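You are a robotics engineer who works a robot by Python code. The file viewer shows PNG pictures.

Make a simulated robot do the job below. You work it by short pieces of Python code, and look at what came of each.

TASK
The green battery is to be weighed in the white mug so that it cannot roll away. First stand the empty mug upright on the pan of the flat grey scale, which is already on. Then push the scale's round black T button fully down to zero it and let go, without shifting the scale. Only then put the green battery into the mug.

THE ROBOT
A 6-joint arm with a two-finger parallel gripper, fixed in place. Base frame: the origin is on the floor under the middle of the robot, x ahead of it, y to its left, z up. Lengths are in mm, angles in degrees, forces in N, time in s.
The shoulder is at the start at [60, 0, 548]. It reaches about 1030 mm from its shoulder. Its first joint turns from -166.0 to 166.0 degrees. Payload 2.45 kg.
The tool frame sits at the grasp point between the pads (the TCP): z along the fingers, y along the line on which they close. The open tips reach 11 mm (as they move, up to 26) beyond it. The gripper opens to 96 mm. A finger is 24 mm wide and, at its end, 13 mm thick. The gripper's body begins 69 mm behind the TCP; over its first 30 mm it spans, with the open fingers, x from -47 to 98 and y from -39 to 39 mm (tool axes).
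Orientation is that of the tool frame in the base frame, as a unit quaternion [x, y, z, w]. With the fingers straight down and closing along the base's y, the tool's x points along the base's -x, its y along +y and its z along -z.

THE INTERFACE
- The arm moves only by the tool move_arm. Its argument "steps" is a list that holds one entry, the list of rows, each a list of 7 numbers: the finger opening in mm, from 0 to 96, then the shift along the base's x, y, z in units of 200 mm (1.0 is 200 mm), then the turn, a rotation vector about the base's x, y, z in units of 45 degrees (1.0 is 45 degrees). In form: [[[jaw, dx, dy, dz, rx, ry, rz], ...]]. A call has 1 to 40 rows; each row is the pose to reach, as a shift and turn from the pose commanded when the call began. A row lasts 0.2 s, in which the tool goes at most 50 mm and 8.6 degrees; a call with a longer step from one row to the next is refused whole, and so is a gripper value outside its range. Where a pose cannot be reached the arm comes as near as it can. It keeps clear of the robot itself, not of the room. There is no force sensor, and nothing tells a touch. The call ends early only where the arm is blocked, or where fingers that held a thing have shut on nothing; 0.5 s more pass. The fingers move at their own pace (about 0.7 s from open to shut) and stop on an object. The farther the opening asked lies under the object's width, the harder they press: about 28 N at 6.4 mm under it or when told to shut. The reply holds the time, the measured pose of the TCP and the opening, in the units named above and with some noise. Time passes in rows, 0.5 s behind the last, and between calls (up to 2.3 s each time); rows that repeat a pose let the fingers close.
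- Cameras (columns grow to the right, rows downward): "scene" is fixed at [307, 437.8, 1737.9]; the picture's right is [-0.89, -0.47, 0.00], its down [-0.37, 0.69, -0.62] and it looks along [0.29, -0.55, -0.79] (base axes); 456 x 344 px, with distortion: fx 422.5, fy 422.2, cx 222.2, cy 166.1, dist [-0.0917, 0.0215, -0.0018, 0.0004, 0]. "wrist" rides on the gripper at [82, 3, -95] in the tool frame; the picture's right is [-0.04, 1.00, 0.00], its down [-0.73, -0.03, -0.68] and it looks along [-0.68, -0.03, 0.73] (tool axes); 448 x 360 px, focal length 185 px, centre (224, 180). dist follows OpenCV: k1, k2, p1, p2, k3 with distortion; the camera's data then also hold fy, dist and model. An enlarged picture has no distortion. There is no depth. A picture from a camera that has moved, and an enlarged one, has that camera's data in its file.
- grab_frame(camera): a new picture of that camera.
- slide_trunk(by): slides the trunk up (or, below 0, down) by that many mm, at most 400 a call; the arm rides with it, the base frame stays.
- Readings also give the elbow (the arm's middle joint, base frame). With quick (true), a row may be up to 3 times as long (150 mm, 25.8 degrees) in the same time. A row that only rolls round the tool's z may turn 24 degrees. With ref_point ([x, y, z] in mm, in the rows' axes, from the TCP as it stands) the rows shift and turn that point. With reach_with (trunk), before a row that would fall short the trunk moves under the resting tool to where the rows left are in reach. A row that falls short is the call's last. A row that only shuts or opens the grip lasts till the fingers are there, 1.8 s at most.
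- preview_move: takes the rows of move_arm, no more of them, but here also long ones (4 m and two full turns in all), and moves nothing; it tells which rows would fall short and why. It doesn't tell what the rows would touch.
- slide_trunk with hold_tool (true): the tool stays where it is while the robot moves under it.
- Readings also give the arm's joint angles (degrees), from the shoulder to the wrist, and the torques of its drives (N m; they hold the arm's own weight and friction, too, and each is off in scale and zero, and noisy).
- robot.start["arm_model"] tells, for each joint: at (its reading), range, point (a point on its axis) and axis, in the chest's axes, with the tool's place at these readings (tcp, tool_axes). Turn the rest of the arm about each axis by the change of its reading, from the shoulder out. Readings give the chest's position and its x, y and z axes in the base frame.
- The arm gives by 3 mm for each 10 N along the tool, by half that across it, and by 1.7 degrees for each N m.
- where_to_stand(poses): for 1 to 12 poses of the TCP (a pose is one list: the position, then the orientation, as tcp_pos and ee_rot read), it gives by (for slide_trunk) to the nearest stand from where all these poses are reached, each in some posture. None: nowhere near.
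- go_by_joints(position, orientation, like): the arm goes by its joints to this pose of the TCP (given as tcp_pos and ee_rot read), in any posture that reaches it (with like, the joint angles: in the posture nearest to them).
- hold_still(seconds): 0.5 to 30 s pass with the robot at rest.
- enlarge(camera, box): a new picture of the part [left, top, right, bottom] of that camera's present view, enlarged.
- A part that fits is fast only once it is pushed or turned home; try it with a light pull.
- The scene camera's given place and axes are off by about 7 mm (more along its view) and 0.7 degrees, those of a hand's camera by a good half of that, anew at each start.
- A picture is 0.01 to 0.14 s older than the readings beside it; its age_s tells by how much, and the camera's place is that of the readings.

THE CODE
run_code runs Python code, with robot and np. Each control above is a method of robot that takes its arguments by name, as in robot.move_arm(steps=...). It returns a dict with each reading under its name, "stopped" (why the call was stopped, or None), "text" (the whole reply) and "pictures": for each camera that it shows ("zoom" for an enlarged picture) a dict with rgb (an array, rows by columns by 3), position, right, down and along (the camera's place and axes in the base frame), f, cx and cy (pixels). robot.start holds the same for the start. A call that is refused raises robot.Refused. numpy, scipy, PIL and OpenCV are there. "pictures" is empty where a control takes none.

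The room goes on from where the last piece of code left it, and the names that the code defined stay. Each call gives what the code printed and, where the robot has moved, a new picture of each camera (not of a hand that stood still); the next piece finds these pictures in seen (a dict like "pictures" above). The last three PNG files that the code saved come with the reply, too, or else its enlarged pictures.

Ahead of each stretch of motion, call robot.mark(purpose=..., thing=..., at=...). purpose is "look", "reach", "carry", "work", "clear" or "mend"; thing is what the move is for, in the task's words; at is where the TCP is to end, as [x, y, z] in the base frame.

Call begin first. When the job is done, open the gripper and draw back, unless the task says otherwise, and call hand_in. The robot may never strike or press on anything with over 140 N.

Request:
begin()

```text
The code runs in /workdir/runs/start0.
t: 0.0
tcp_pos: [367.6, -0.8, 847.4]
ee_rot: [0.0, 1.0, 0.0, 0.0]
grip_width: 96.1
joint angles: [0.2, -14.3, 0.0, 93.9, 0.0, 100.4, -0.2]
joint torques: [0.56, -9.43, 0.05, -11.83, -0.01, -0.13, -0.11]
elbow: [-5.4, -2.8, 961.3]
trunk travel left (down, up): [-83.0, 67.0]
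chest position: [0.4, -0.6, 548.9]
chest axes: [[1.0, 0.0, 0.0], [0.0, 1.0, -0.0001], [0.0, 0.0001, 1.0]]
at 0 s; pictures: scene, wrist
```

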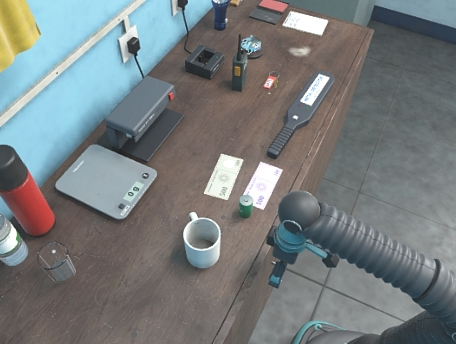

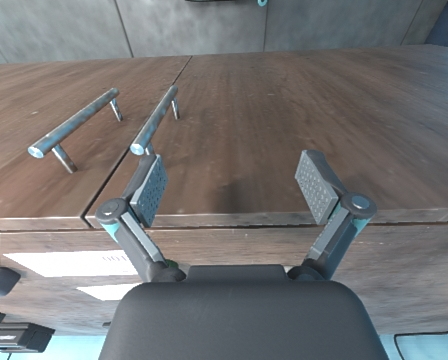

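```python
print({k:v for k,v in robot.start.items() if k not in('pictures','text')})
for k,p in robot.start['pictures'].items(): print(k,{a:b for a,b in p.items() if a!='rgb'})
z1=robot.enlarge(camera='scene',box=[170,180,280,280])
z2=robot.enlarge(camera='scene',box=[45,130,170,230])
z0=robot.enlarge(camera='scene',box=[0,0,456,344])
for z in (z1,z2,z0):
    p=z['pictures']['zoom']; print(p['rgb'].shape,{a:b for a,b in p.items() if a!='rgb'})
```

```text
{'stopped': None, 't': 0.0, 'tcp_pos': [367.6, -0.8, 847.4], 'ee_rot': [0.0, 1.0, 0.0, 0.0], 'grip_width': 96.1, 'joint angles': [0.2, -14.3, 0.0, 93.9, 0.0, 100.4, -0.2], 'joint torques': [0.56, -9.43, 0.05, -11.83, -0.01, -0.13, -0.11], 'elbow': [-5.4, -2.8, 961.3], 'trunk travel left (down, up)': [-83.0, 67.0], 'chest position': [0.4, -0.6, 548.9], 'chest axes': [[1.0, 0.0, 0.0], [0.0, 1.0, -0.0001], [0.0, 0.0001, 1.0]], 'arm_model': {'at': [0.18, -14.26, 0.0, 93.89, -0.01, 100.37, -0.18], 'range': [[-164.0, 164.0], [-84.0, 118.0], [0.0, 0.0], [2.0, 147.0], [-164.0, 164.0], [-115.0, 115.0], [-172.0, 172.0]], 'point': [[60.0, 0.0, -174.9], [60.0, 0.0, 0.1], [29.3, 0.0, 121.0], [-3.6, 0.1, 413.1], [110.0, -0.2, 474.6], [366.9, -1.1, 521.7], [366.9, -1.1, 451.7]], 'axis': [[0.0, 0.0001, -1.0], [0.0032, 1.0, 0.0001], [0.0, 0.0, 0.0], [0.0032, 1.0, 0.0001], [0.9837, -0.0031, 0.18], [0.0032, 1.0, 0.0], [0.0001, 0.0, -1.0]], 'slides': [False, False, False, False, False, False, False], 'tcp': [366.9, -1.1, 300.1], 'tool_axes': [[-1.0, 0.0, -0.0001], [0.0, 1.0, 0.0], [0.0001, 0.0, -1.0]]}}
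scene {'position': array([ 307. ,  437.8, 1737.9]), 'right': array([-0.8851, -0.4654,  0.    ]), 'down': array([-0.3653,  0.6948, -0.6195]), 'along': array([ 0.2883, -0.5483, -0.785 ]), 'f': 422.5, 'cx': 222.2, 'cy': 166.1, 'fy': 422.2, 'dist': array([-0.0917,  0.0215, -0.0018,  0.0004,  0.    ]), 'model': 'radial', 'age_s': 0.027}
wrist {'position': array([283.9,   1.5, 943.2]), 'right': array([ 0.042 ,  0.9991, -0.001 ]), 'down': array([ 0.7338, -0.0301,  0.6787]), 'along': array([ 0.6781, -0.0292, -0.7344]), 'f': 185.2, 'cx': 224.0, 'cy': 180.0, 'age_s': 0.04}
(347, 456, 3) {'position': array([ 307. ,  437.8, 1737.9]), 'right': array([-0.8851, -0.4654,  0.    ]), 'down': array([-0.3653,  0.6948, -0.6195]), 'along': array([ 0.2883, -0.5483, -0.785 ]), 'f': 1448.1, 'cx': 218.2, 'cy': -47.9, 'age_s': 0.027}
(347, 456, 3) {'position': array([ 307. ,  437.8, 1737.9]), 'right': array([-0.8851, -0.4654,  0.    ]), 'down': array([-0.3653,  0.6948, -0.6195]), 'along': array([ 0.2883, -0.5483, -0.785 ]), 'f': 1438.2, 'cx': 624.5, 'cy': 124.4, 'age_s': 0.027}
(347, 456, 3) {'position': array([ 307. ,  437.8, 1737.9]), 'right': array([-0.8851, -0.4654,  0.    ]), 'down': array([-0.3653,  0.6948, -0.6195]), 'along': array([ 0.2883, -0.5483, -0.785 ]), 'f': 404.4, 'cx': 222.0, 'cy': 166.6, 'age_s': 0.027}
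at 0 s; pictures: 002_zoom.png, 003_zoom.png, 004_zoom.png
```

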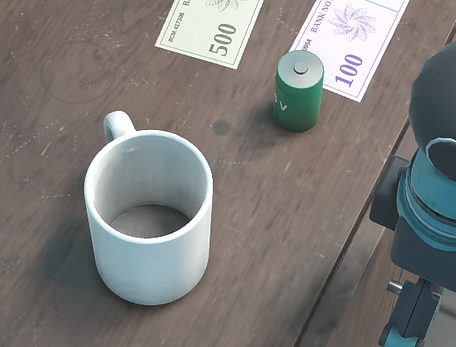

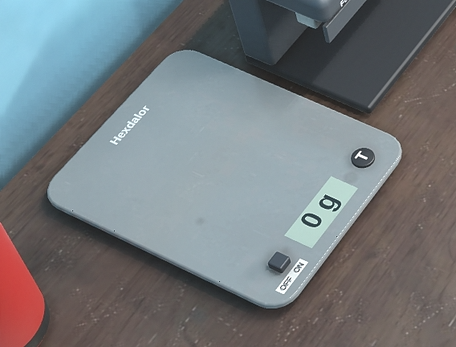

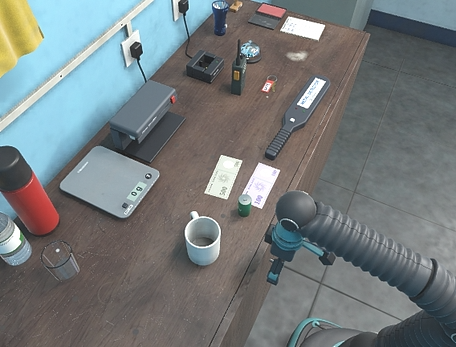

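```python
from PIL import Image
import cv2
def Z(cam,box):
    return robot.enlarge(camera=cam,box=box)['pictures']['zoom']
def save(p,name,s=2):
    im=p['rgb'] if isinstance(p,dict) else p
    Image.fromarray(np.asarray(im).astype(np.uint8)).resize((im.shape[1]*s,im.shape[0]*s),Image.BICUBIC).save(name)
w1=Z('wrist',[0,230,150,350]); save(w1,'a.png')
s1=Z('scene',[195,145,295,225]); save(s1,'b.png')
w0=robot.grab_frame(camera='wrist')['pictures']['wrist']; save(w0,'c.png')
for p in (w1,s1): print(p['rgb'].shape,{a:b for a,b in p.items() if a!='rgb'})
```

```text
(360, 448, 3) {'position': array([283.9,   1.5, 943.2]), 'right': array([ 0.042 ,  0.9991, -0.001 ]), 'down': array([ 0.7338, -0.0301,  0.6787]), 'along': array([ 0.6781, -0.0292, -0.7344]), 'f': 553.0, 'cx': 669.0, 'cy': -148.5, 'age_s': 0.04}
(347, 456, 3) {'position': array([ 307. ,  437.8, 1737.9]), 'right': array([-0.8851, -0.4654,  0.    ]), 'down': array([-0.3653,  0.6948, -0.6195]), 'along': array([ 0.2883, -0.5483, -0.785 ]), 'f': 1821.1, 'cx': 129.0, 'cy': 91.1, 'age_s': 0.027}
at 0 s; pictures: a.png, b.png, c.png
```

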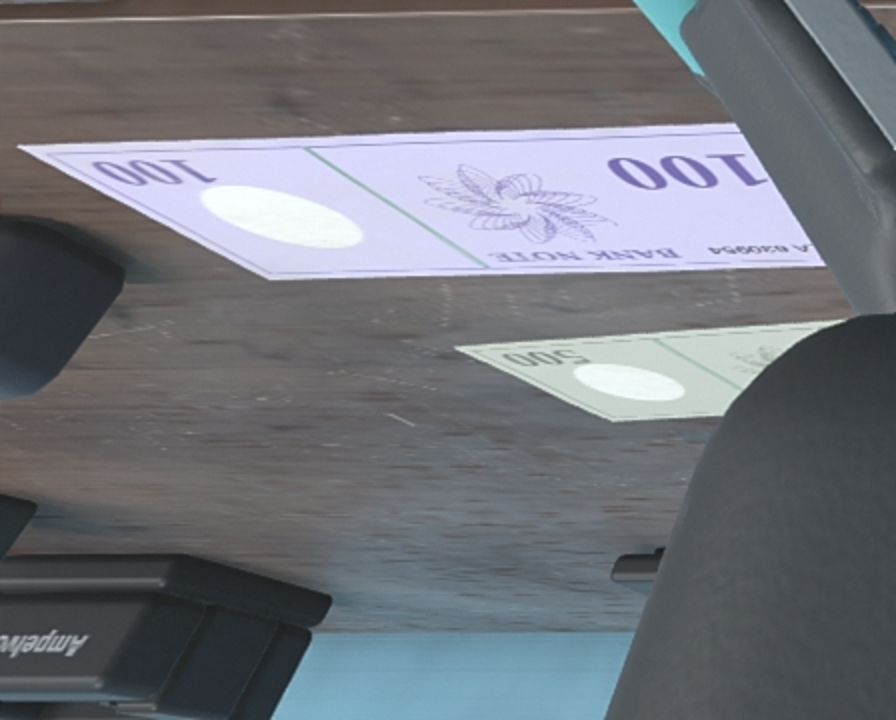

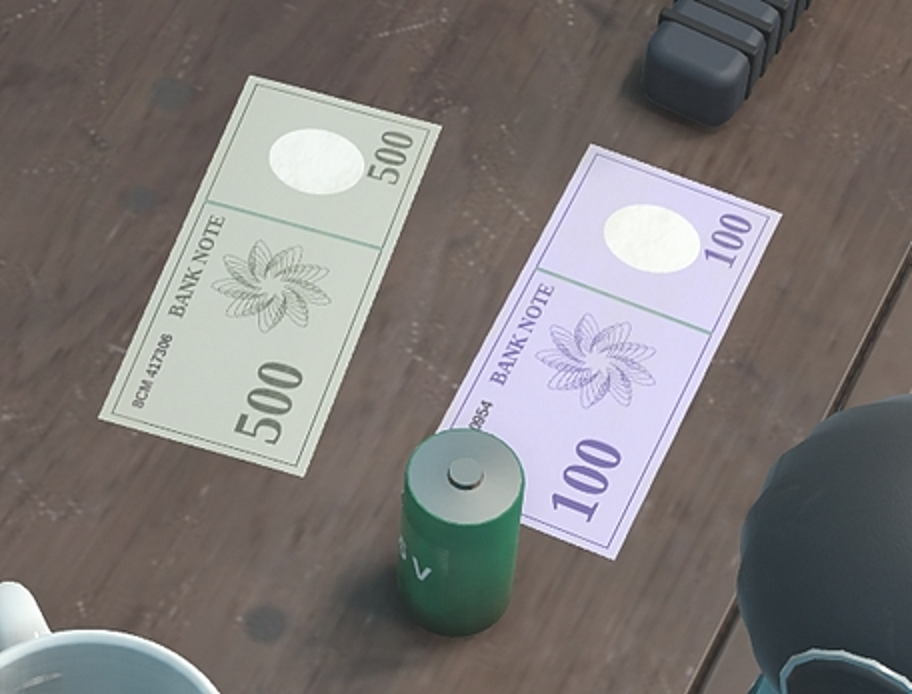

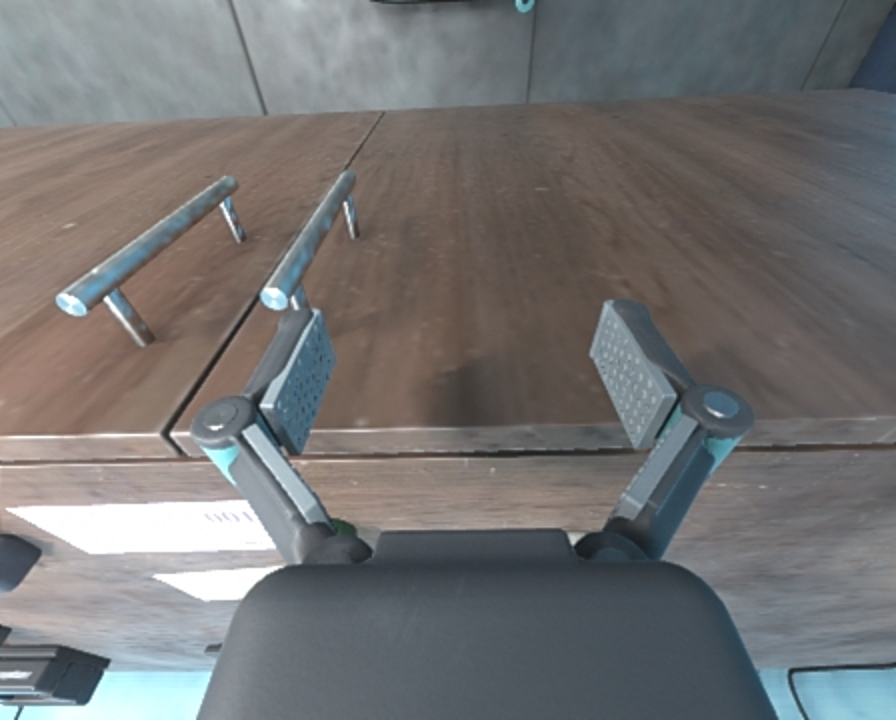

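```python
def ray(p,u,v,s=2):
    u=(u+0.5)/s-0.5; v=(v+0.5)/s-0.5
    d=p['along']+p['right']*(u-p['cx'])/p['f']+p['down']*(v-p['cy'])/p.get('fy',p['f'])
    return np.array(p['position'],float),d/np.linalg.norm(d)
def tri(*rs):
    A=np.zeros((3,3));b=np.zeros(3)
    for o,d in rs:
        M=np.eye(3)-np.outer(d,d);A+=M;b+=M@o
    x=np.linalg.solve(A,b)
    return x.round(1),[round(float(np.linalg.norm(np.cross(x-o,d))),1) for o,d in rs]
def onz(p,u,v,z,s=2):
    o,d=ray(p,u,v,s);return (o+d*(z-o[2])/d[2]).round(1)
def proj(p,X,s=2):
    X=np.atleast_2d(X)-p['position'];z=X@p['along']
    u=p['cx']+p['f']*(X@p['right'])/z;v=p['cy']+p.get('fy',p['f'])*(X@p['down'])/z
    return np.stack([(u+.5)*s-.5,(v+.5)*s-.5],-1)
prs=[((18,146),(782,213)),((270,279),(592,144)),((454,348),(442,126)),((613,421),(250,75)),((305,149),(711,333)),((488,267),(538,269))]
for a,b in prs: print(tri(ray(w1,*a),ray(s1,*b)))
sm=Z('scene',[165,205,241,272]); save(sm,'a.png')
sb=Z('scene',[215,182,280,232]); save(sb,'b.png')
ss=Z('scene',[48,138,164,226]); save(ss,'c.png')
```

```text
(array([ 482.8, -256.8,  843.5]), [5.2, 5.2])
(array([ 547.4, -253.8,  844. ]), [4.5, 4.5])
(array([ 593. , -237.7,  844.6]), [4.0, 4.0])
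(array([ 657.1, -227.8,  844.7]), [3.7, 3.7])
(array([ 485.2, -203.4,  843.5]), [4.0, 4.0])
(array([ 542.5, -200.5,  843.9]), [3.6, 3.6])
at 0 s; pictures: a.png, b.png, c.png
```

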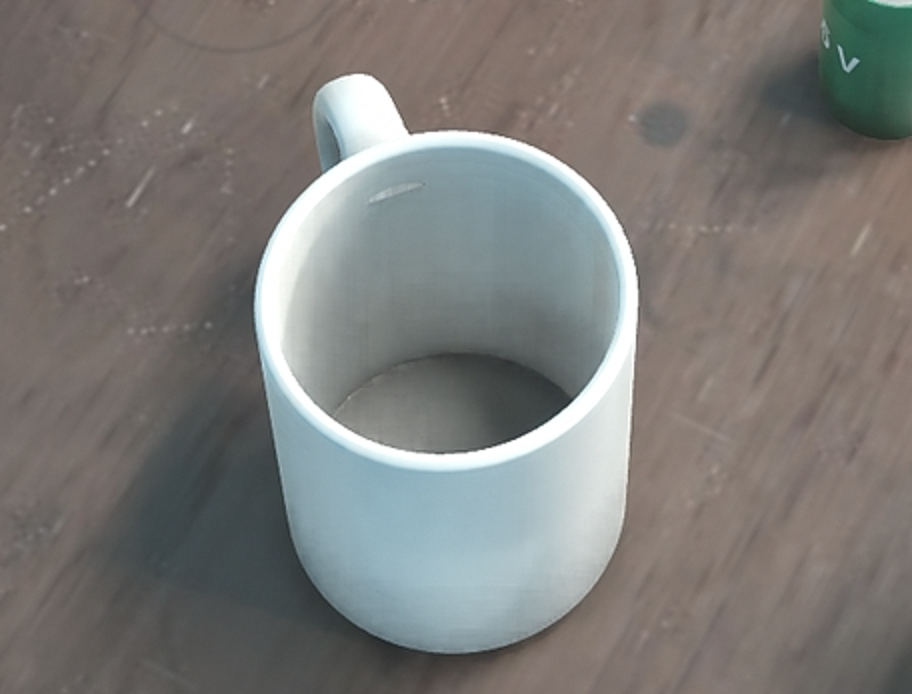

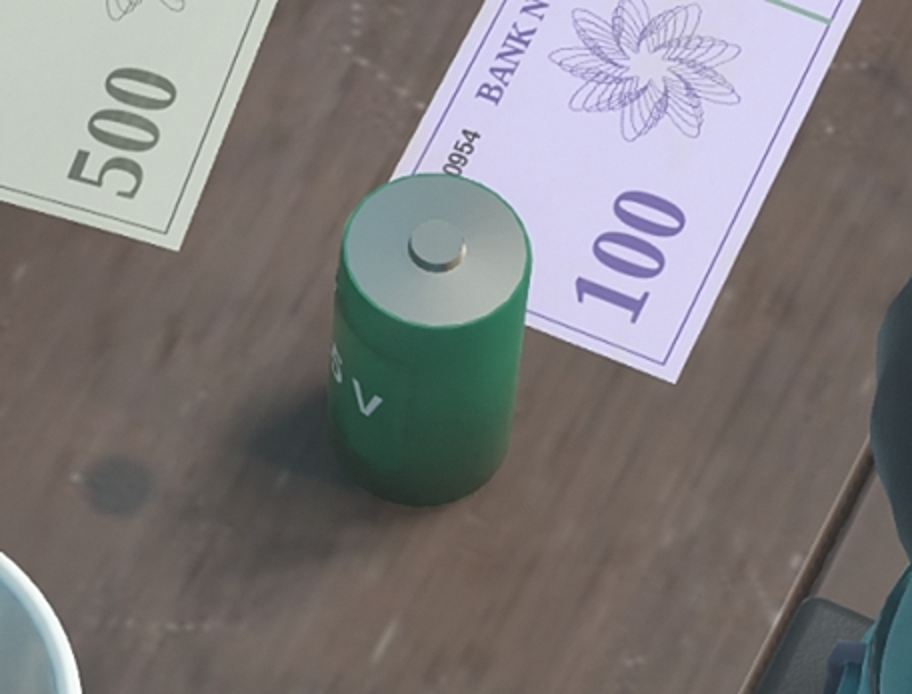

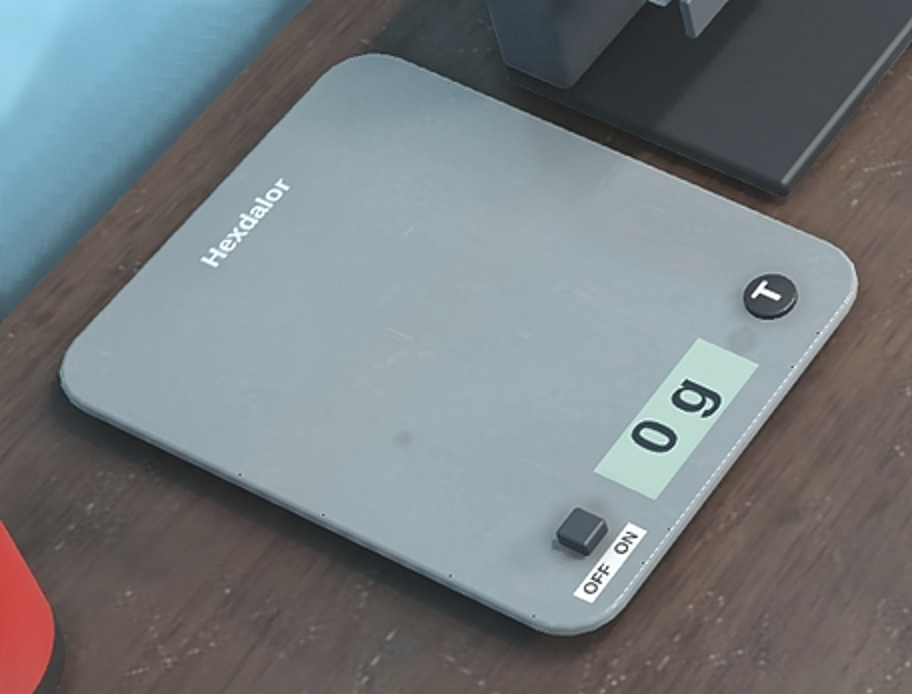

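```python
from scipy.optimize import least_squares
from scipy.spatial.transform import Rotation as R
def circ(pts):
    pts=np.array(pts)[:,:2]
    A=np.c_[2*pts,np.ones(len(pts))];b=(pts**2).sum(1)
    s=np.linalg.lstsq(A,b,rcond=None)[0]
    return s[:2],np.sqrt(s[2]+s[0]**2+s[1]**2)
rim=[(254,305),(446,131),(638,295),(446,472),(300,190),(570,166),(600,405),(310,420)]
base=[(452,654),(340,617),(568,613),(300,565),(615,545)]
ZT=844
def fitcyl(p,top,bot,x0,ZT,db=0):
    def f(x):
        return [np.linalg.norm(onz0(p,*q,ZT+x[3])[:2]-x[:2])-x[2] for q in top]+[np.linalg.norm(onz0(p,*q,ZT)[:2]-x[:2])-(x[2]-db) for q in bot]
    r=least_squares(f,x0);return r.x.round(1),np.round(r.fun,1)
def onz0(p,u,v,z,s=2):
    o,d=ray(p,u,v,s);return (o+d*(z-o[2])/d[2])
print(fitcyl(sm,rim,base,[540,0,40,90],ZT))
print(fitcyl(sb,[(341,250),(436,173),(531,250),(436,329),(368,196),(505,198)],[(420,505),(360,485),(485,481),(505,450)],[500,-100,16,60],ZT))
for z in (920,930): print('handle',onz(sm,342,80,z),onz(sm,375,148,z))
for z in (860,865,870):
    print(z,'T',onz(ss,770,294,z),'sw',onz(ss,582,528,z),'corners',[onz(ss,*q,z) for q in [(365,38),(880,262),(587,650),(42,392)]])
    print('disp',[onz(ss,*q,z) for q in [(699,339),(758,365),(654,499),(594,471)]])
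s0=z0['pictures']['zoom']
print('uv lamp',onz(ss,785,197,844),onz(ss,510,80,844))
print('thermos',onz(s0,43,224,844,1),'glass',onz(s0,66,268,844,1))
print('edge',onz(s0,215,345,844,1),onz(s0,365,32,844,1))
```

```text
(array([555.8,  60.1,  40.6,  86.6]), array([-0.4, -0.1,  0.3,  0.3,  0.3,  0.5,  1.2, -0.9,  0.7,  0.7, -0.3,
       -0.2, -2. ]))
(array([516.2, -81.8,  16.1,  57.4]), array([ 0. , -0.1,  0.4,  0. , -0.3,  0.4,  0. ,  0.3, -0.4, -0.4]))
handle [605.9  18.5 920. ] [590.6  30.3 920. ]
handle [602.2  23.6 930. ] [587.2  35.2 930. ]
860 T [791.9 -54.6 860. ] sw [792.2  52.  860. ] corners [array([987.3, -82.9, 860. ]), array([766.4, -83.5, 860. ]), array([763.8,  88.2, 860. ]), array([982.8,  91.8, 860. ])]
disp [array([802.4, -27.7, 860. ]), array([778.7, -28. , 860. ]), array([778.2,  32.1, 860. ]), array([801.9,  32.2, 860. ])]
865 T [789.2 -51.8 865. ] sw [789.5  54.2 865. ] corners [array([983.4, -80. , 865. ]), array([763.7, -80.6, 865. ]), array([761.2,  90.2, 865. ]), array([979. ,  93.8, 865. ])]
disp [array([799.5, -25.1, 865. ]), array([776. , -25.3, 865. ]), array([775.5,  34.4, 865. ]), array([799.1,  34.6, 865. ])]
870 T [786.4 -49.  870. ] sw [786.7  56.4 870. ] corners [array([979.5, -77. , 870. ]), array([761.1, -77.6, 870. ]), array([758.6,  92.2, 870. ]), array([975.1,  95.7, 870. ])]
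disp [array([796.7, -22.4, 870. ]), array([773.3, -22.7, 870. ]), array([772.9,  36.7, 870. ]), array([796.3,  36.9, 870. ])]
uv lamp [ 820.4 -101.8  844. ] [ 939.9 -100.8  844. ]
thermos [950.3 188.3 844. ] glass [818.6 252.9 844. ]
edge [427.3 240.4 844. ] [  456.7 -1020.3   844. ]
at 0 s; pictures: none, as the robot has not moved
```

```python
fl=Z('wrist',[70,140,230,290]); save(fl,'a.png')
fr=Z('wrist',[250,140,410,290]); save(fr,'b.png')
sg=Z('scene',[250,215,350,295]); save(sg,'c.png')
def ori(p,yaw=0):
    # p: pitch below horizontal, camera beneath
    return R.from_euler('z',yaw,degrees=True)*R.from_euler('y',-(90-p),degrees=True)*R.from_quat([0,1,0,0])
for name,P,p,y in [('mug',[553,60,906],38,6),('place',[865,5,940],38,0),('btn',[785,-52,890],60,-4),('bat',[503,-82,912],33,-10),('over',[850,5,1028],28,0),('in',[855,5,958],35,0)]:
    print(name,robot.where_to_stand(poses=[P+list(ori(p,y).as_quat())])['text'])
# inner rim and floor of the mug
inn=[(277,305),(446,146),(620,295),(446,453),(318,200),(562,178),(585,392),(325,408)]
print(circ([onz0(sm,*q,930.6) for q in inn]))
for z in (846,850,854): print(z,[round(float(np.linalg.norm(onz0(sm,*q,z)[:2]-[555.8,60.1])),1) for q in [(455,353),(380,372),(540,376),(338,412),(570,399)]])
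```

```text
mug by: 0.0
place by: None
btn by: None
bat by: 0.0
over by: None
in by: None
(array([555.02500389,  59.41209277]), np.float64(36.64625416961106))
846 [32.3, 33.2, 31.9, 32.9, 32.3]
850 [30.1, 31.3, 30.2, 31.6, 31.0]
854 [27.9, 29.5, 28.6, 30.4, 29.9]
at 0 s; pictures: scene, wrist, a.png, b.png, c.png
```

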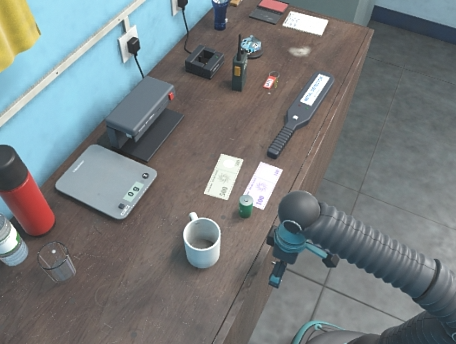

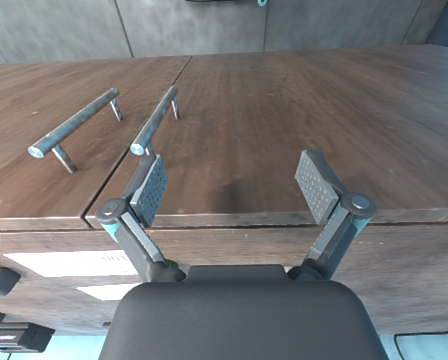

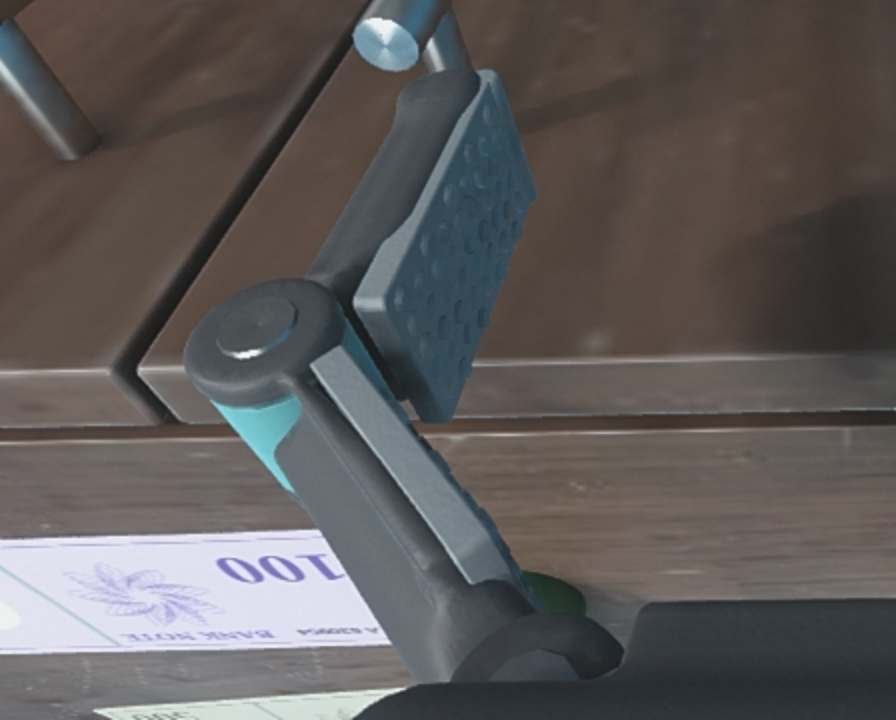

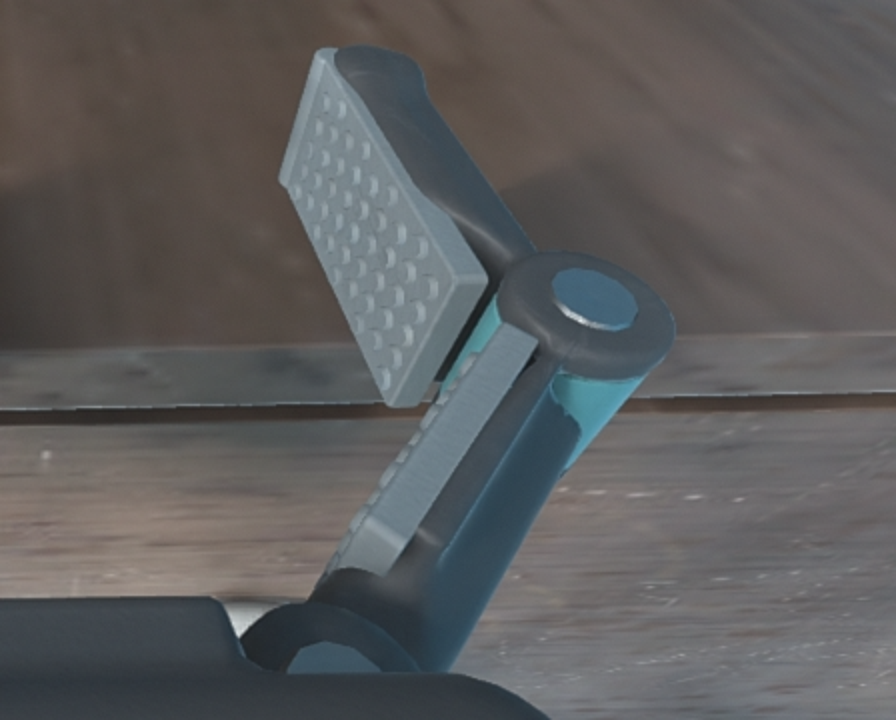

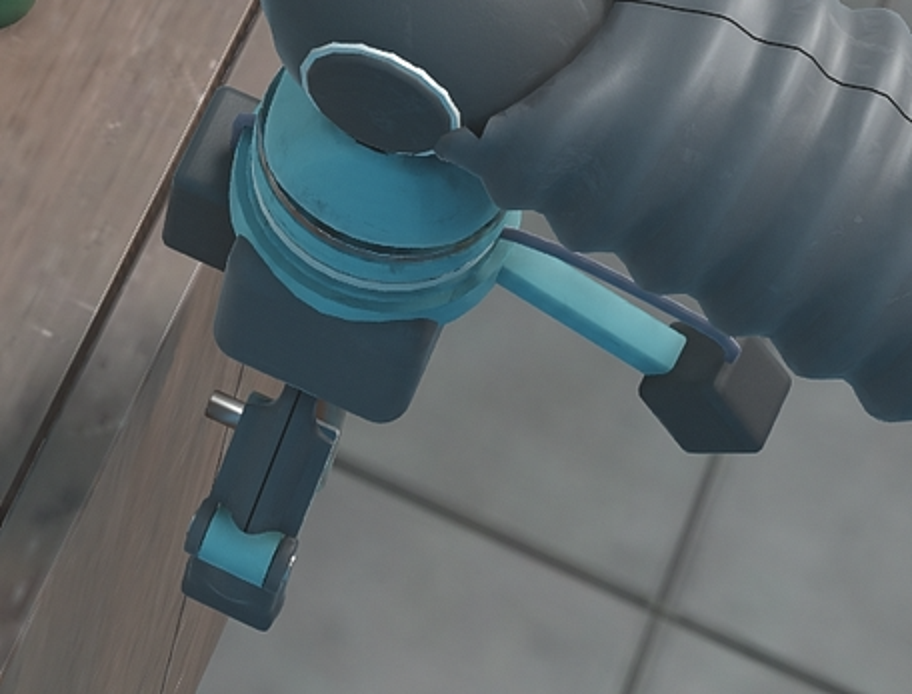

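```python
P0=np.array([367.6,-0.8,847.4]);R0=R.from_quat([0,1,0,0])
def row(j,P,Rr,Pc,Rc):
    return [float(j)]+list((np.array(P)-Pc)/200)+list((Rr*Rc.inv()).as_rotvec(degrees=True)/45)
for name,P,p,y in [('place',[865,5,940],38,0),('btn',[785,-52,890],60,-4),('over',[850,5,1028],28,0),('in',[855,5,958],35,0)]:
    print(name,robot.preview_move(steps=[[row(96,P,ori(p,y),P0,R0)]])['text'])
    for pp in range(p,-1,-3):
        t=robot.where_to_stand(poses=[P+list(ori(pp,y).as_quat())])['text']
        if 'None' not in t: print('   ',pp,t);break
def ony(p,u,v,y,s=2):
    o,d=ray(p,u,v,s);return (o+d*(y-o[1])/d[1])
Pt=np.array([366.5,-1.3,848.3])
for q in [(316,52),(279,182),(388,405),(462,277)]: print('R',R0.inv().apply(ony(fr,*q,Pt[1]+48)-Pt).round(1))
for q in [(497,72),(538,197),(450,420),(383,300)]: print('L',R0.inv().apply(ony(fl,*q,Pt[1]-48)-Pt).round(1))
def onx(p,u,v,x,s=2):
    o,d=ray(p,u,v,s);return (o+d*(x-o[0])/d[0])
for q in [(318,50),(420,68),(425,92),(535,250),(595,298),(676,330),(500,300),(462,277),(503,323),(365,520),(330,665)]: print(q,R0.inv().apply(onx(fr,*q,Pt[0]-12)-Pt).round(1))
```

```text
place would fall short: row 1 (row 1: the arm is stretched; short by 37.0 mm and 4.0 degrees; the last pose is in reach with the trunk moved by 50.0 mm; with reach_with the robot looks for a place from which the rows are in reach)
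    20 by: 0.0
btn would fall short: row 1 (row 1: the arm is stretched; short by 20.0 mm and 1.0 degrees; the last pose is in reach with the trunk moved by 50.0 mm; with reach_with the robot looks for a place from which the rows are in reach)
    45 by: 0.0
over would fall short: row 1 (row 1: the arm is stretched; short by 60.0 mm and 7.0 degrees; the last pose is in reach with the trunk moved by 50.0 mm; with reach_with the robot looks for a place from which the rows are in reach)
    7 by: 0.0
in would fall short: row 1 (row 1: the arm is stretched; short by 23.0 mm and 2.0 degrees; the last pose is in reach with the trunk moved by 50.0 mm; with reach_with the robot looks for a place from which the rows are in reach)
    20 by: 0.0
R [16.8 48.   0.6]
R [-5.3 48.   0.3]
R [ -2.   48.  -39.5]
R [ 19.7  48.  -40.3]
L [  5.1 -48.   18.6]
L [-21.  -48.   18.3]
L [-16.7 -48.  -29.4]
L [  7.6 -48.  -29.4]
(318, 50) [12.  51.7  8.1]
(420, 68) [12.  63.6  3.1]
(425, 92) [12.  62.2 -2.2]
(535, 250) [ 12.   62.6 -30.2]
(595, 298) [ 12.   65.2 -36.9]
(676, 330) [ 12.   70.6 -41.1]
(500, 300) [ 12.   55.9 -36.8]
(462, 277) [ 12.   53.5 -33.6]
(503, 323) [ 12.   54.9 -39.7]
(365, 520) [ 12.   34.7 -59.6]
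(330, 665) [ 12.   28.4 -70.6]
at 0 s; pictures: scene, wrist
```

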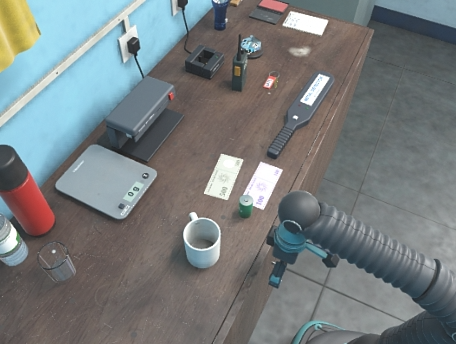

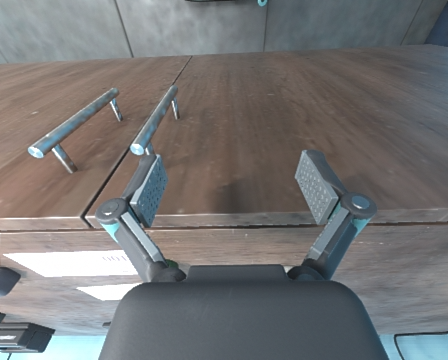

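```python
from scipy.spatial.transform import Slerp
from scipy.interpolate import PchipInterpolator
robot.mark(purpose='reach',thing='white mug',at=[480,52,960])
r=robot.slide_trunk(by=66);print(r['text'])
Pc=np.array([366.9,-1.2,848.3])+np.array([0,0,66.]);Rc=R0
def path(way,j0,j1=None,vmax=38,wmax=7.5,nmin=3):
    # way: list of (P,R); smooth path from the commanded pose, eased in and out
    j1=j0 if j1 is None else j1
    K=np.array([np.zeros(6)]+[np.r_[np.array(P)-Pc,(Rr*Rc.inv()).as_rotvec(degrees=True)] for P,Rr in way])
    d=np.diff(K,axis=0);L=np.maximum(np.linalg.norm(d[:,:3],axis=1)/vmax,np.linalg.norm(d[:,3:],axis=1)/wmax)+1e-6
    s=np.r_[0,np.cumsum(L)];f=PchipInterpolator(s,K)
    n=max(nmin,int(np.ceil(s[-1]*1.3)))
    while True:
        t=np.arange(n+1)/n;e=0.4*t+0.6*(3*t**2-2*t**3);Q=f(e*s[-1]);dd=np.diff(Q,axis=0)
        if np.linalg.norm(dd[:,:3],axis=1).max()<49 and np.linalg.norm(dd[:,3:],axis=1).max()<8.4: break
        n+=1
    return [[float(j0+(j1-j0)*t[i])]+list(map(float,Q[i,:3]/200))+list(map(float,Q[i,3:]/45)) for i in range(1,n+1)]
log=[]
def run(rows):
    global Pc,Rc
    r=robot.move_arm(steps=[rows])
    l=np.array(rows[-1]);Pc=Pc+l[1:4]*200;Rc=R.from_rotvec(l[4:]*45,degrees=True)*Rc
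    log.append((Pc.copy(),Rc,r));print(r['text']);print('cmd',Pc.round(1),'err',(np.array(r['tcp_pos'])-Pc).round(1),(R.from_quat(r['ee_rot'])*Rc.inv()).as_rotvec(degrees=True).round(2))
    return r
rows=path([([480,52,960],ori(38,6))],96)
pv=robot.preview_move(steps=[rows])['text'];print(len(rows),pv)
if 'short' not in pv or 'no row' in pv: r=run(rows)
```

```text
t: 1.4
tcp_pos: [367.0, -1.3, 913.1]
ee_rot: [0.0, 1.0, 0.0, 0.0]
grip_width: 96.1
joint angles: [0.2, -14.3, 0.0, 94.0, 0.0, 100.2, -0.2]
joint torques: [0.37, -8.8, 0.2, -11.91, 0.06, -0.06, -0.08]
elbow: [-6.2, -0.1, 1025.7]
trunk travel left (down, up): [-149.0, 1.0]
chest position: [-0.8, 0.4, 614.1]
chest axes: [[1.0, 0.0, 0.0], [0.0, 1.0, -0.0001], [0.0, 0.0001, 1.0]]
10 every row is in reach
t: 3.8
tcp_pos: [480.2, 52.0, 960.4]
ee_rot: [-0.047, 0.898, 0.022, 0.436]
grip_width: 96.1
joint angles: [-8.0, -23.3, 0.0, 106.4, -2.3, 45.0, 2.8]
joint torques: [1.11, -6.5, 0.03, -12.96, 0.02, -1.37, -0.12]
elbow: [-64.9, -14.9, 1014.6]
joints allow a turn about the tool's z of: [170.0, -170.0]
trunk travel left (down, up): [-149.0, 1.0]
chest position: [-0.8, 0.4, 614.1]
chest axes: [[1.0, 0.0, 0.0], [0.0, 1.0, -0.0001], [0.0, 0.0001, 1.0]]
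cmd [480.  52. 960.] err [0.2 0.  0.4] [-0.11  0.2  -0.05]
at 4 s; pictures: scene, wrist
```

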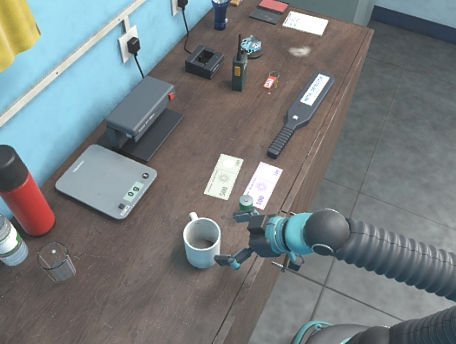

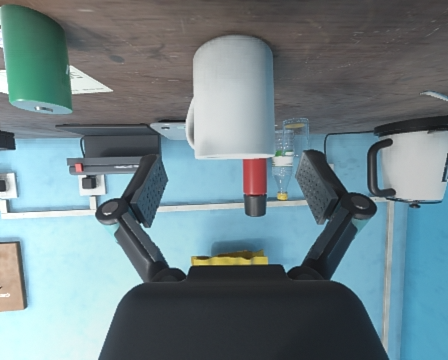

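```python
w2m=Z('wrist',[150,25,310,170]); save(w2m,'a.png')
w2b=Z('wrist',[0,0,150,125]); save(w2b,'b.png')
w2s=Z('wrist',[130,100,205,160]); save(w2s,'c.png')
s2g=Z('scene',[200,190,300,280])
w2f=seen['wrist']; P2=Pc.copy();R2=Rc
print({a:b for a,b in w2m.items() if a!='rgb'})
print(Rc.inv().apply(w2m['position']-Pc))
```

```text
{'position': array([352.7,  43. , 953.9]), 'right': array([-0.0793,  0.9964,  0.03  ]), 'down': array([-0.0791, -0.0363,  0.9962]), 'along': array([0.9937, 0.0766, 0.0817]), 'f': 459.7, 'cx': 209.1, 'cy': 384.8, 'age_s': 0.019}
[ 83.33041938   4.35577632 -96.75003059]
at 4 s; pictures: a.png, b.png, c.png
```

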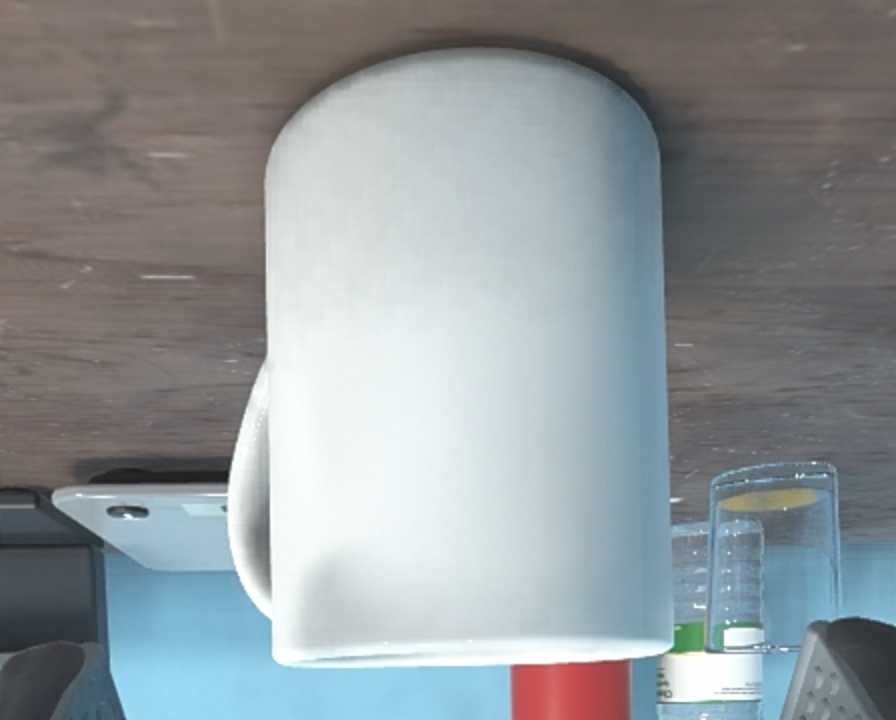

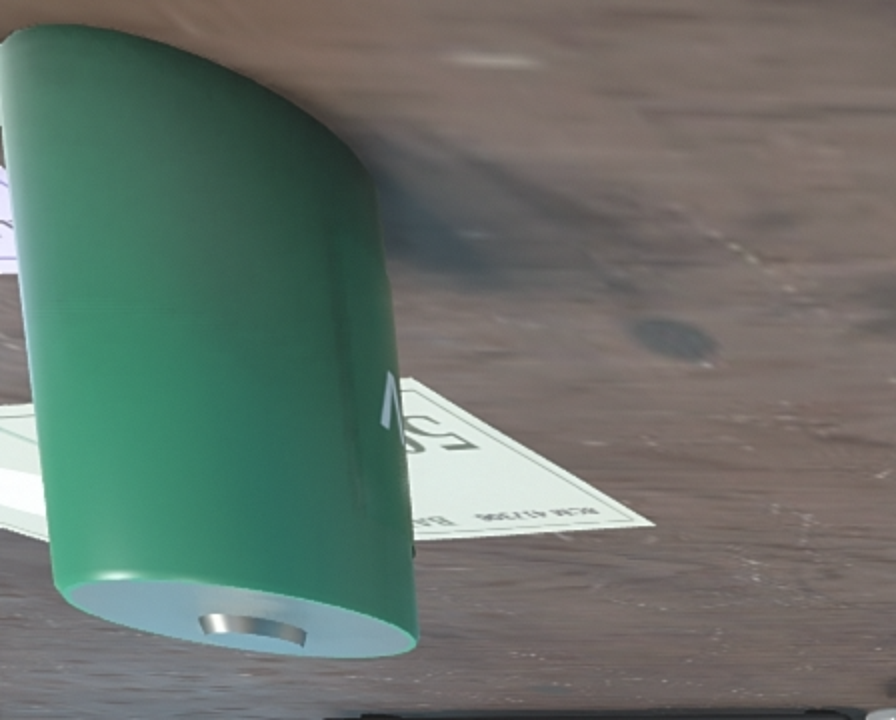

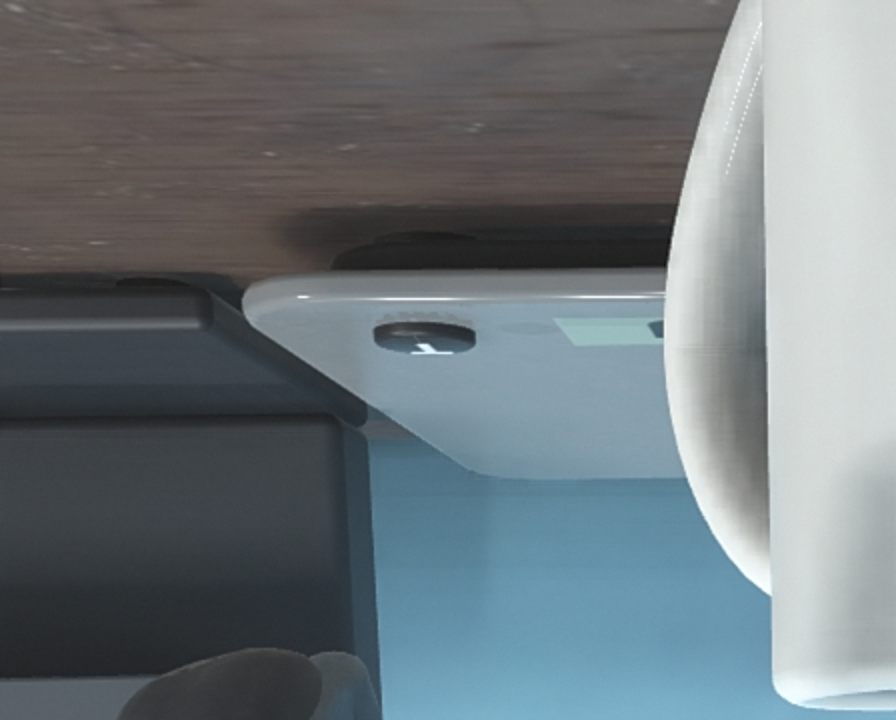

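```python
def ov(p,sets,name,s=2):
    im=np.array(Image.fromarray(np.asarray(p['rgb']).astype(np.uint8)).resize((p['rgb'].shape[1]*s,p['rgb'].shape[0]*s),Image.BICUBIC))
    for X in sets:
        for u,v in proj(p,np.array(X),s):
            if abs(u)<5000 and abs(v)<5000: cv2.circle(im,(int(round(u)),int(round(v))),2,(255,0,0),-1)
    Image.fromarray(im).save(name)
T=np.array([[x,y,z] for x in(-12,12) for y in (-48,48) for z in (10,-34)]+[[-13,65,-37],[-13,-65,-37]])
ov(s2g,[Pc+Rc.apply(T)],'a.png')
s2h=Z('scene',[205,235,265,280]);ov(s2h,[Pc+Rc.apply(T)],'b.png')
```

```text
at 4 s; pictures: a.png, b.png
```

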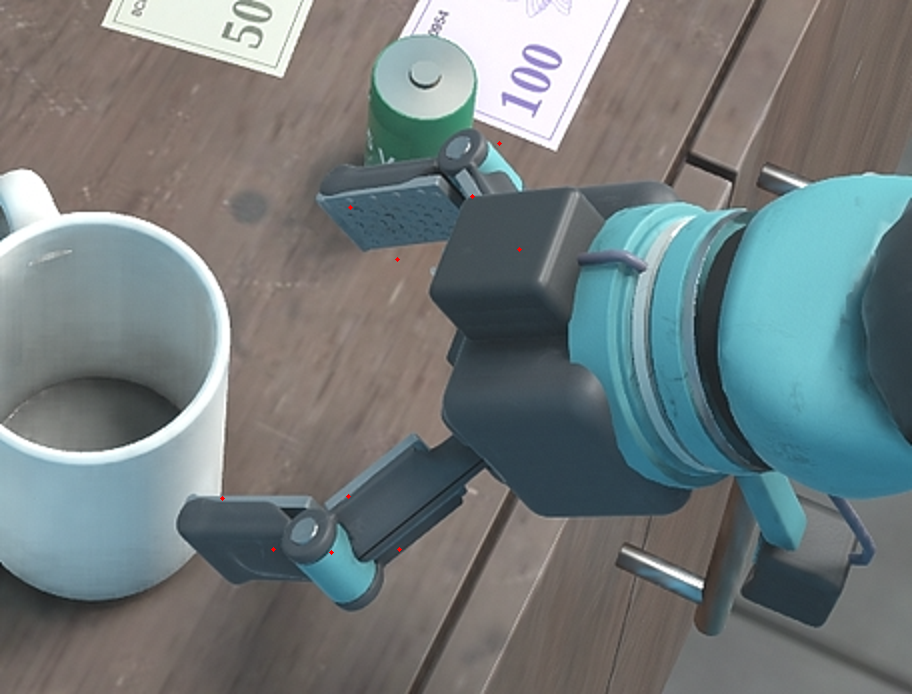

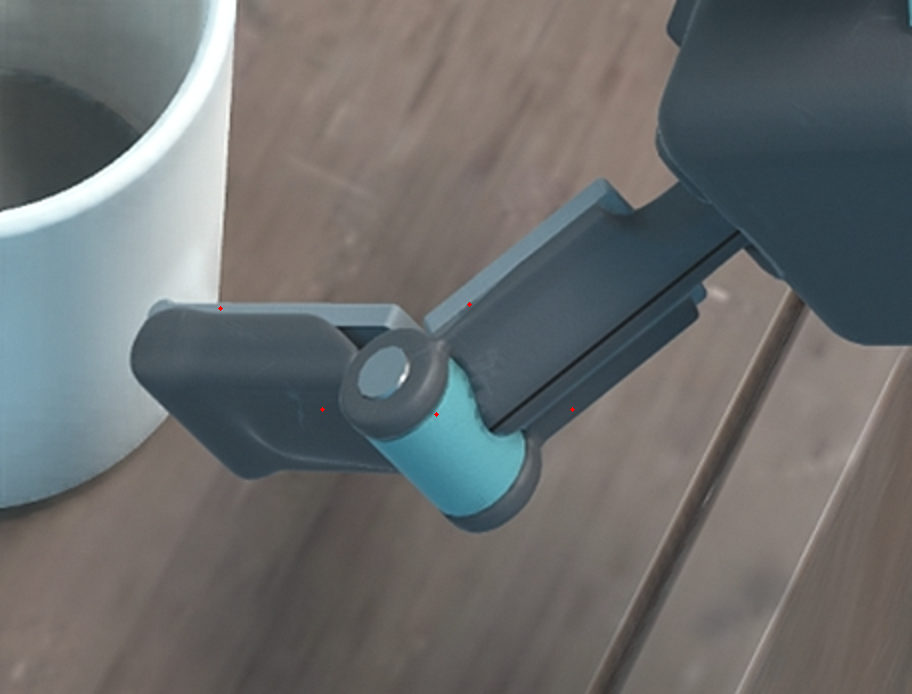

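```python
def camR(p):
    M=np.stack([p['right'],p['down'],p['along']],1);return R.from_matrix(M)
Rs0=camR(s1);Ps0=np.array(s1['position'],float)
Rw0=R.concatenate([R0.inv()*camR(w1),R2.inv()*camR(w2m)]).mean();Pw0=np.array([82.,3,-95])
poses={0:(np.array([367.0,-1.2,847.9]),R0),2:(P2,R2)}
# observations: (name, cam, pose id, picture, u, v)
W=[];G=[];C=[]
for i,(a,b) in enumerate(prs): W+=[(f't{i}','w',0,w1,*a),(f't{i}','s',0,s1,*b)]
W+=[('t6','w',2,w2b,411,378),('t6','s',0,s1,303,477),('t7','w',2,w2b,655,524),('t7','s',0,s1,98,418),('t8','w',2,w2b,675,340),('t8','s',0,sb,118,485),
('nub','w',2,w2b,254,640),('nub','s',0,sb,437,242),('T','w',2,w2s,425,342),('T','s',0,ss,770,294),('d0','w',2,w2s,554,318),('d0','s',0,ss,758,365),('d1','w',2,w2s,580,346),('d1','s',0,ss,699,339)]
G+=[(('k',1,-1),'w',0,fl,259,324),(('k',1,1),'w',0,fr,596,296),(('k',-1,-1),'s',2,s2g,462,148),(('k',-1,1),'s',2,s2h,382,372),(('k',1,1),'s',0,sg,292,560)]
for n,q in zip([('t',1),('t',-1),('b',-1),('b',1)],[(316,52),(279,182),(388,405),(462,277)]): G.append(((*n,1),'w',0,fr,*q))
for n,q in zip([('t',1),('t',-1),('b',-1),('b',1)],[(497,72),(538,197),(450,420),(383,300)]): G.append(((*n,-1),'w',0,fl,*q))
G+=[(('t',-1,-1),'s',2,s2g,320,200),(('t',1,-1),'s',2,s2g,364,250),(('b',-1,-1),'s',2,s2g,440,183),(('t',-1,1),'s',2,s2h,160,300),(('b',-1,1),'s',2,s2h,394,304)]
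def BA():
    global sol
    names=sorted({w[0] for w in W});pid=sorted(poses)
    X0=np.concatenate([tri(*[ray(w[3],w[4],w[5]) for w in W if w[0]==n])[0] for n in names])
    g0=np.array([15,61,-37,11.5,48.3,10,11.5,48.3,-35.]);gs=np.array([4,5,5,.7,.5,1,.7,.5,3])
    x0=np.r_[np.zeros(12),g0,844,np.zeros(6*len(pid)),X0]
    def un(x):
        S={'s':(Ps0+x[:3],R.from_rotvec(x[3:6],degrees=True)*Rs0),'w':(Pw0+x[6:9],R.from_rotvec(x[9:12],degrees=True)*Rw0),'g':x[12:21],'zt':x[21]}
        S['p']={k:(poses[k][0]+x[22+6*i:25+6*i],R.from_rotvec(x[25+6*i:28+6*i],degrees=True)*poses[k][1]) for i,k in enumerate(pid)}
        S['X']=dict(zip(names,x[22+6*len(pid):].reshape(-1,3)));return S
    def f(x):
        S=un(x);res=[x[:3]/6,x[3:6]/.5,x[6:9]/3,x[9:12]/.35,(x[12:21]-g0)/gs,x[22:22+6*len(pid)]/np.tile([.7]*3+[.2]*3,len(pid))]
        cw={k:(P+Rr.apply(S['w'][0]),(Rr*S['w'][1]).as_matrix()) for k,(P,Rr) in S['p'].items()};cs=(S['s'][0],S['s'][1].as_matrix())
        def e(X,c,k,p,u,v,sig):
            o,M=cs if c=='s' else cw[k];Y=M.T@(X-o)
            m=np.array([((u+.5)/2-.5-p['cx'])/p['f'],((v+.5)/2-.5-p['cy'])/p['f']])
            return (Y[:2]/Y[2]-m)/np.hypot(sig/Y[2],1.0/p['f'])
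        for n,c,k,p,u,v in W: res.append(e(S['X'][n],c,k,p,u,v,.25))
        for (n,sx,sy),c,k,p,u,v in G:
            g=S['g'].reshape(3,3)['ktb'.index(n)]*[sx,sy,1];P,Rr=S['p'][k];res.append(e(P+Rr.apply(g),c,k,p,u,v,.3 if n=='k' else .6))
        res.append([(S['X'][n][2]-S['zt'])/.3 for n in names if n[0]=='t'])
        return np.concatenate(res)
    r=least_squares(f,x0);sol=un(r.x)
    print('rms',np.sqrt((r.fun**2).mean()).round(2),'max',abs(r.fun).max().round(1),'cams',r.x[:12].round(2),'g',r.x[12:21].round(1),'zt',r.x[21].round(1));print(r.x[22:22+6*len(pid)].round(2).reshape(-1,6))
    print({k:v.round(1).tolist() for k,v in sol['X'].items() if k[0]!='t'})
def cal(p,k=None):
    q=dict(p)
    if k is None: o,Rr=sol['s']
    else:
        P,Rt=sol['p'][k] if not isinstance(k,tuple) else k;o=P+Rt.apply(sol['w'][0]);Rr=Rt*sol['w'][1]
    M=Rr.as_matrix();q.update(position=o,right=M[:,0],down=M[:,1],along=M[:,2]);return q
BA()
def cyl(top,bot,side,x0,zb,db=0):
    th=np.linspace(0,2*np.pi,1440)
    def dist(p,q,c,r,z):
        o,d=ray(p,*q);X=np.c_[c[0]+r*np.cos(th),c[1]+r*np.sin(th),np.full_like(th,z)]-o
        return np.linalg.norm(np.cross(X,d),axis=1).min()*np.sign(np.linalg.norm(onz0(p,*q,z)[:2]-c)-r)
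    def f(x):
        res=[dist(p,q,x[:2],x[2],x[3]) for p,q in top]+[dist(p,q,x[:2],x[2]-db,zb) for p,q in bot]
        for p,q in side:
            o,d=ray(p,*q);d=d[:2]/np.linalg.norm(d[:2]);v=x[:2]-o[:2];res.append(2*(abs(v[0]*d[1]-v[1]*d[0])-x[2]))
        return res
    r=least_squares(f,x0,diff_step=1e-4);print(r.x.round(1),np.round(r.fun,1));return r.x
def fitall():
    global MUG,BAT
    a=cal(sm);b=cal(w2m,2)
    MUG=cyl([(a,q) for q in rim]+[(b,(400,667)),(b,(560,663))],[(a,q) for q in base[:4]]+[(b,(480,47)),(b,(340,83)),(b,(600,74))],[(b,q) for q in[(266,200),(272,640),(661,170),(673,630)]],[550,55,40,931],sol['zt']+1,1)
    a=cal(sb);b=cal(w2b,2)
    BAT=cyl([(a,q) for q in [(341,250),(436,173),(531,250),(436,329),(368,196),(505,198)]]+[(b,(320,659)),(b,(150,578))],[(a,q) for q in [(420,505),(360,485),(485,481)]]+[(b,(70,24)),(b,(240,75))],[(b,q) for q in[(18,260),(50,550),(400,380),(414,580)]],[510,-85,16,902],sol['zt'],.3)
fitall()
print('handle',onz(cal(sm),342,80,920))
```

```text
rms 0.46 max 2.0 cams [ 0.32  1.35 -1.77 -0.14  0.33 -0.74  0.72 -4.91  0.14 -0.09  0.02 -0.21] g [ 12.9  60.6 -37.   11.8  48.    8.9  11.6  49.3 -33. ] zt 850.4
[[ 0.43 -0.43  0.29  0.04 -0.06  0.12]
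 [-0.44  0.41 -0.27  0.04 -0.04 -0.09]]
{'T': [773.3, -53.6, 870.7], 'd0': [761.5, -28.3, 869.1], 'd1': [784.4, -27.6, 869.7], 'nub': [503.0, -80.4, 910.1]}
[542.2  63.8  39.  945.6] [ 0.2 -0.2  1.4  1.8  0.2  0.8  2.6  0.4  0.6  0.9 -0.8 -0.2 -0.7 -0.1
 -1.7 -2.2 -1.8 -2.6  2.2 -1.8  1.3]
[503.  -80.2  16.3 907.9] [-0.1 -0.4 -0.  -0.2 -0.5 -0.   0.3 -0.  -0.2 -0.1 -0.4 -0.1 -0.2 -0.
  0.5  0.8 -0.3]
handle [595.2  15.3 920. ]
at 4 s; pictures: none, as the robot has not moved
```

```python
robot.mark(purpose='reach',thing='white mug',at=[544,63.8,913])
r=run(path([([510,59.5,938],ori(38,6)),([544,63.8,913],ori(38,6))],96,vmax=22))
poses[3]=(Pc.copy(),Rc)
w3=Z('wrist',[90,0,380,233]);save(w3,'a.png')
s3=Z('scene',[165,195,275,280]);save(s3,'b.png')
```

```text
t: 5.3
tcp_pos: [543.8, 64.0, 911.4]
ee_rot: [-0.047, 0.898, 0.022, 0.436]
grip_width: 96.1
joint angles: [-8.3, -15.3, 0.0, 107.8, -3.2, 35.8, 4.0]
joint torques: [-0.25, -11.59, -0.08, -13.55, -0.15, -1.35, -0.03]
elbow: [-8.5, -11.1, 1025.9]
joints allow a turn about the tool's z of: [170.0, -170.0]
trunk travel left (down, up): [-149.0, 1.0]
chest position: [-0.8, 0.5, 614.1]
chest axes: [[1.0, 0.0, -0.0001], [0.0, 1.0, -0.0001], [0.0001, 0.0001, 1.0]]
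cmd [544.   63.8 913. ] err [-0.2  0.2 -1.6] [-0.11  0.2  -0.05]
at 5 s; pictures: scene, wrist, a.png, b.png
```

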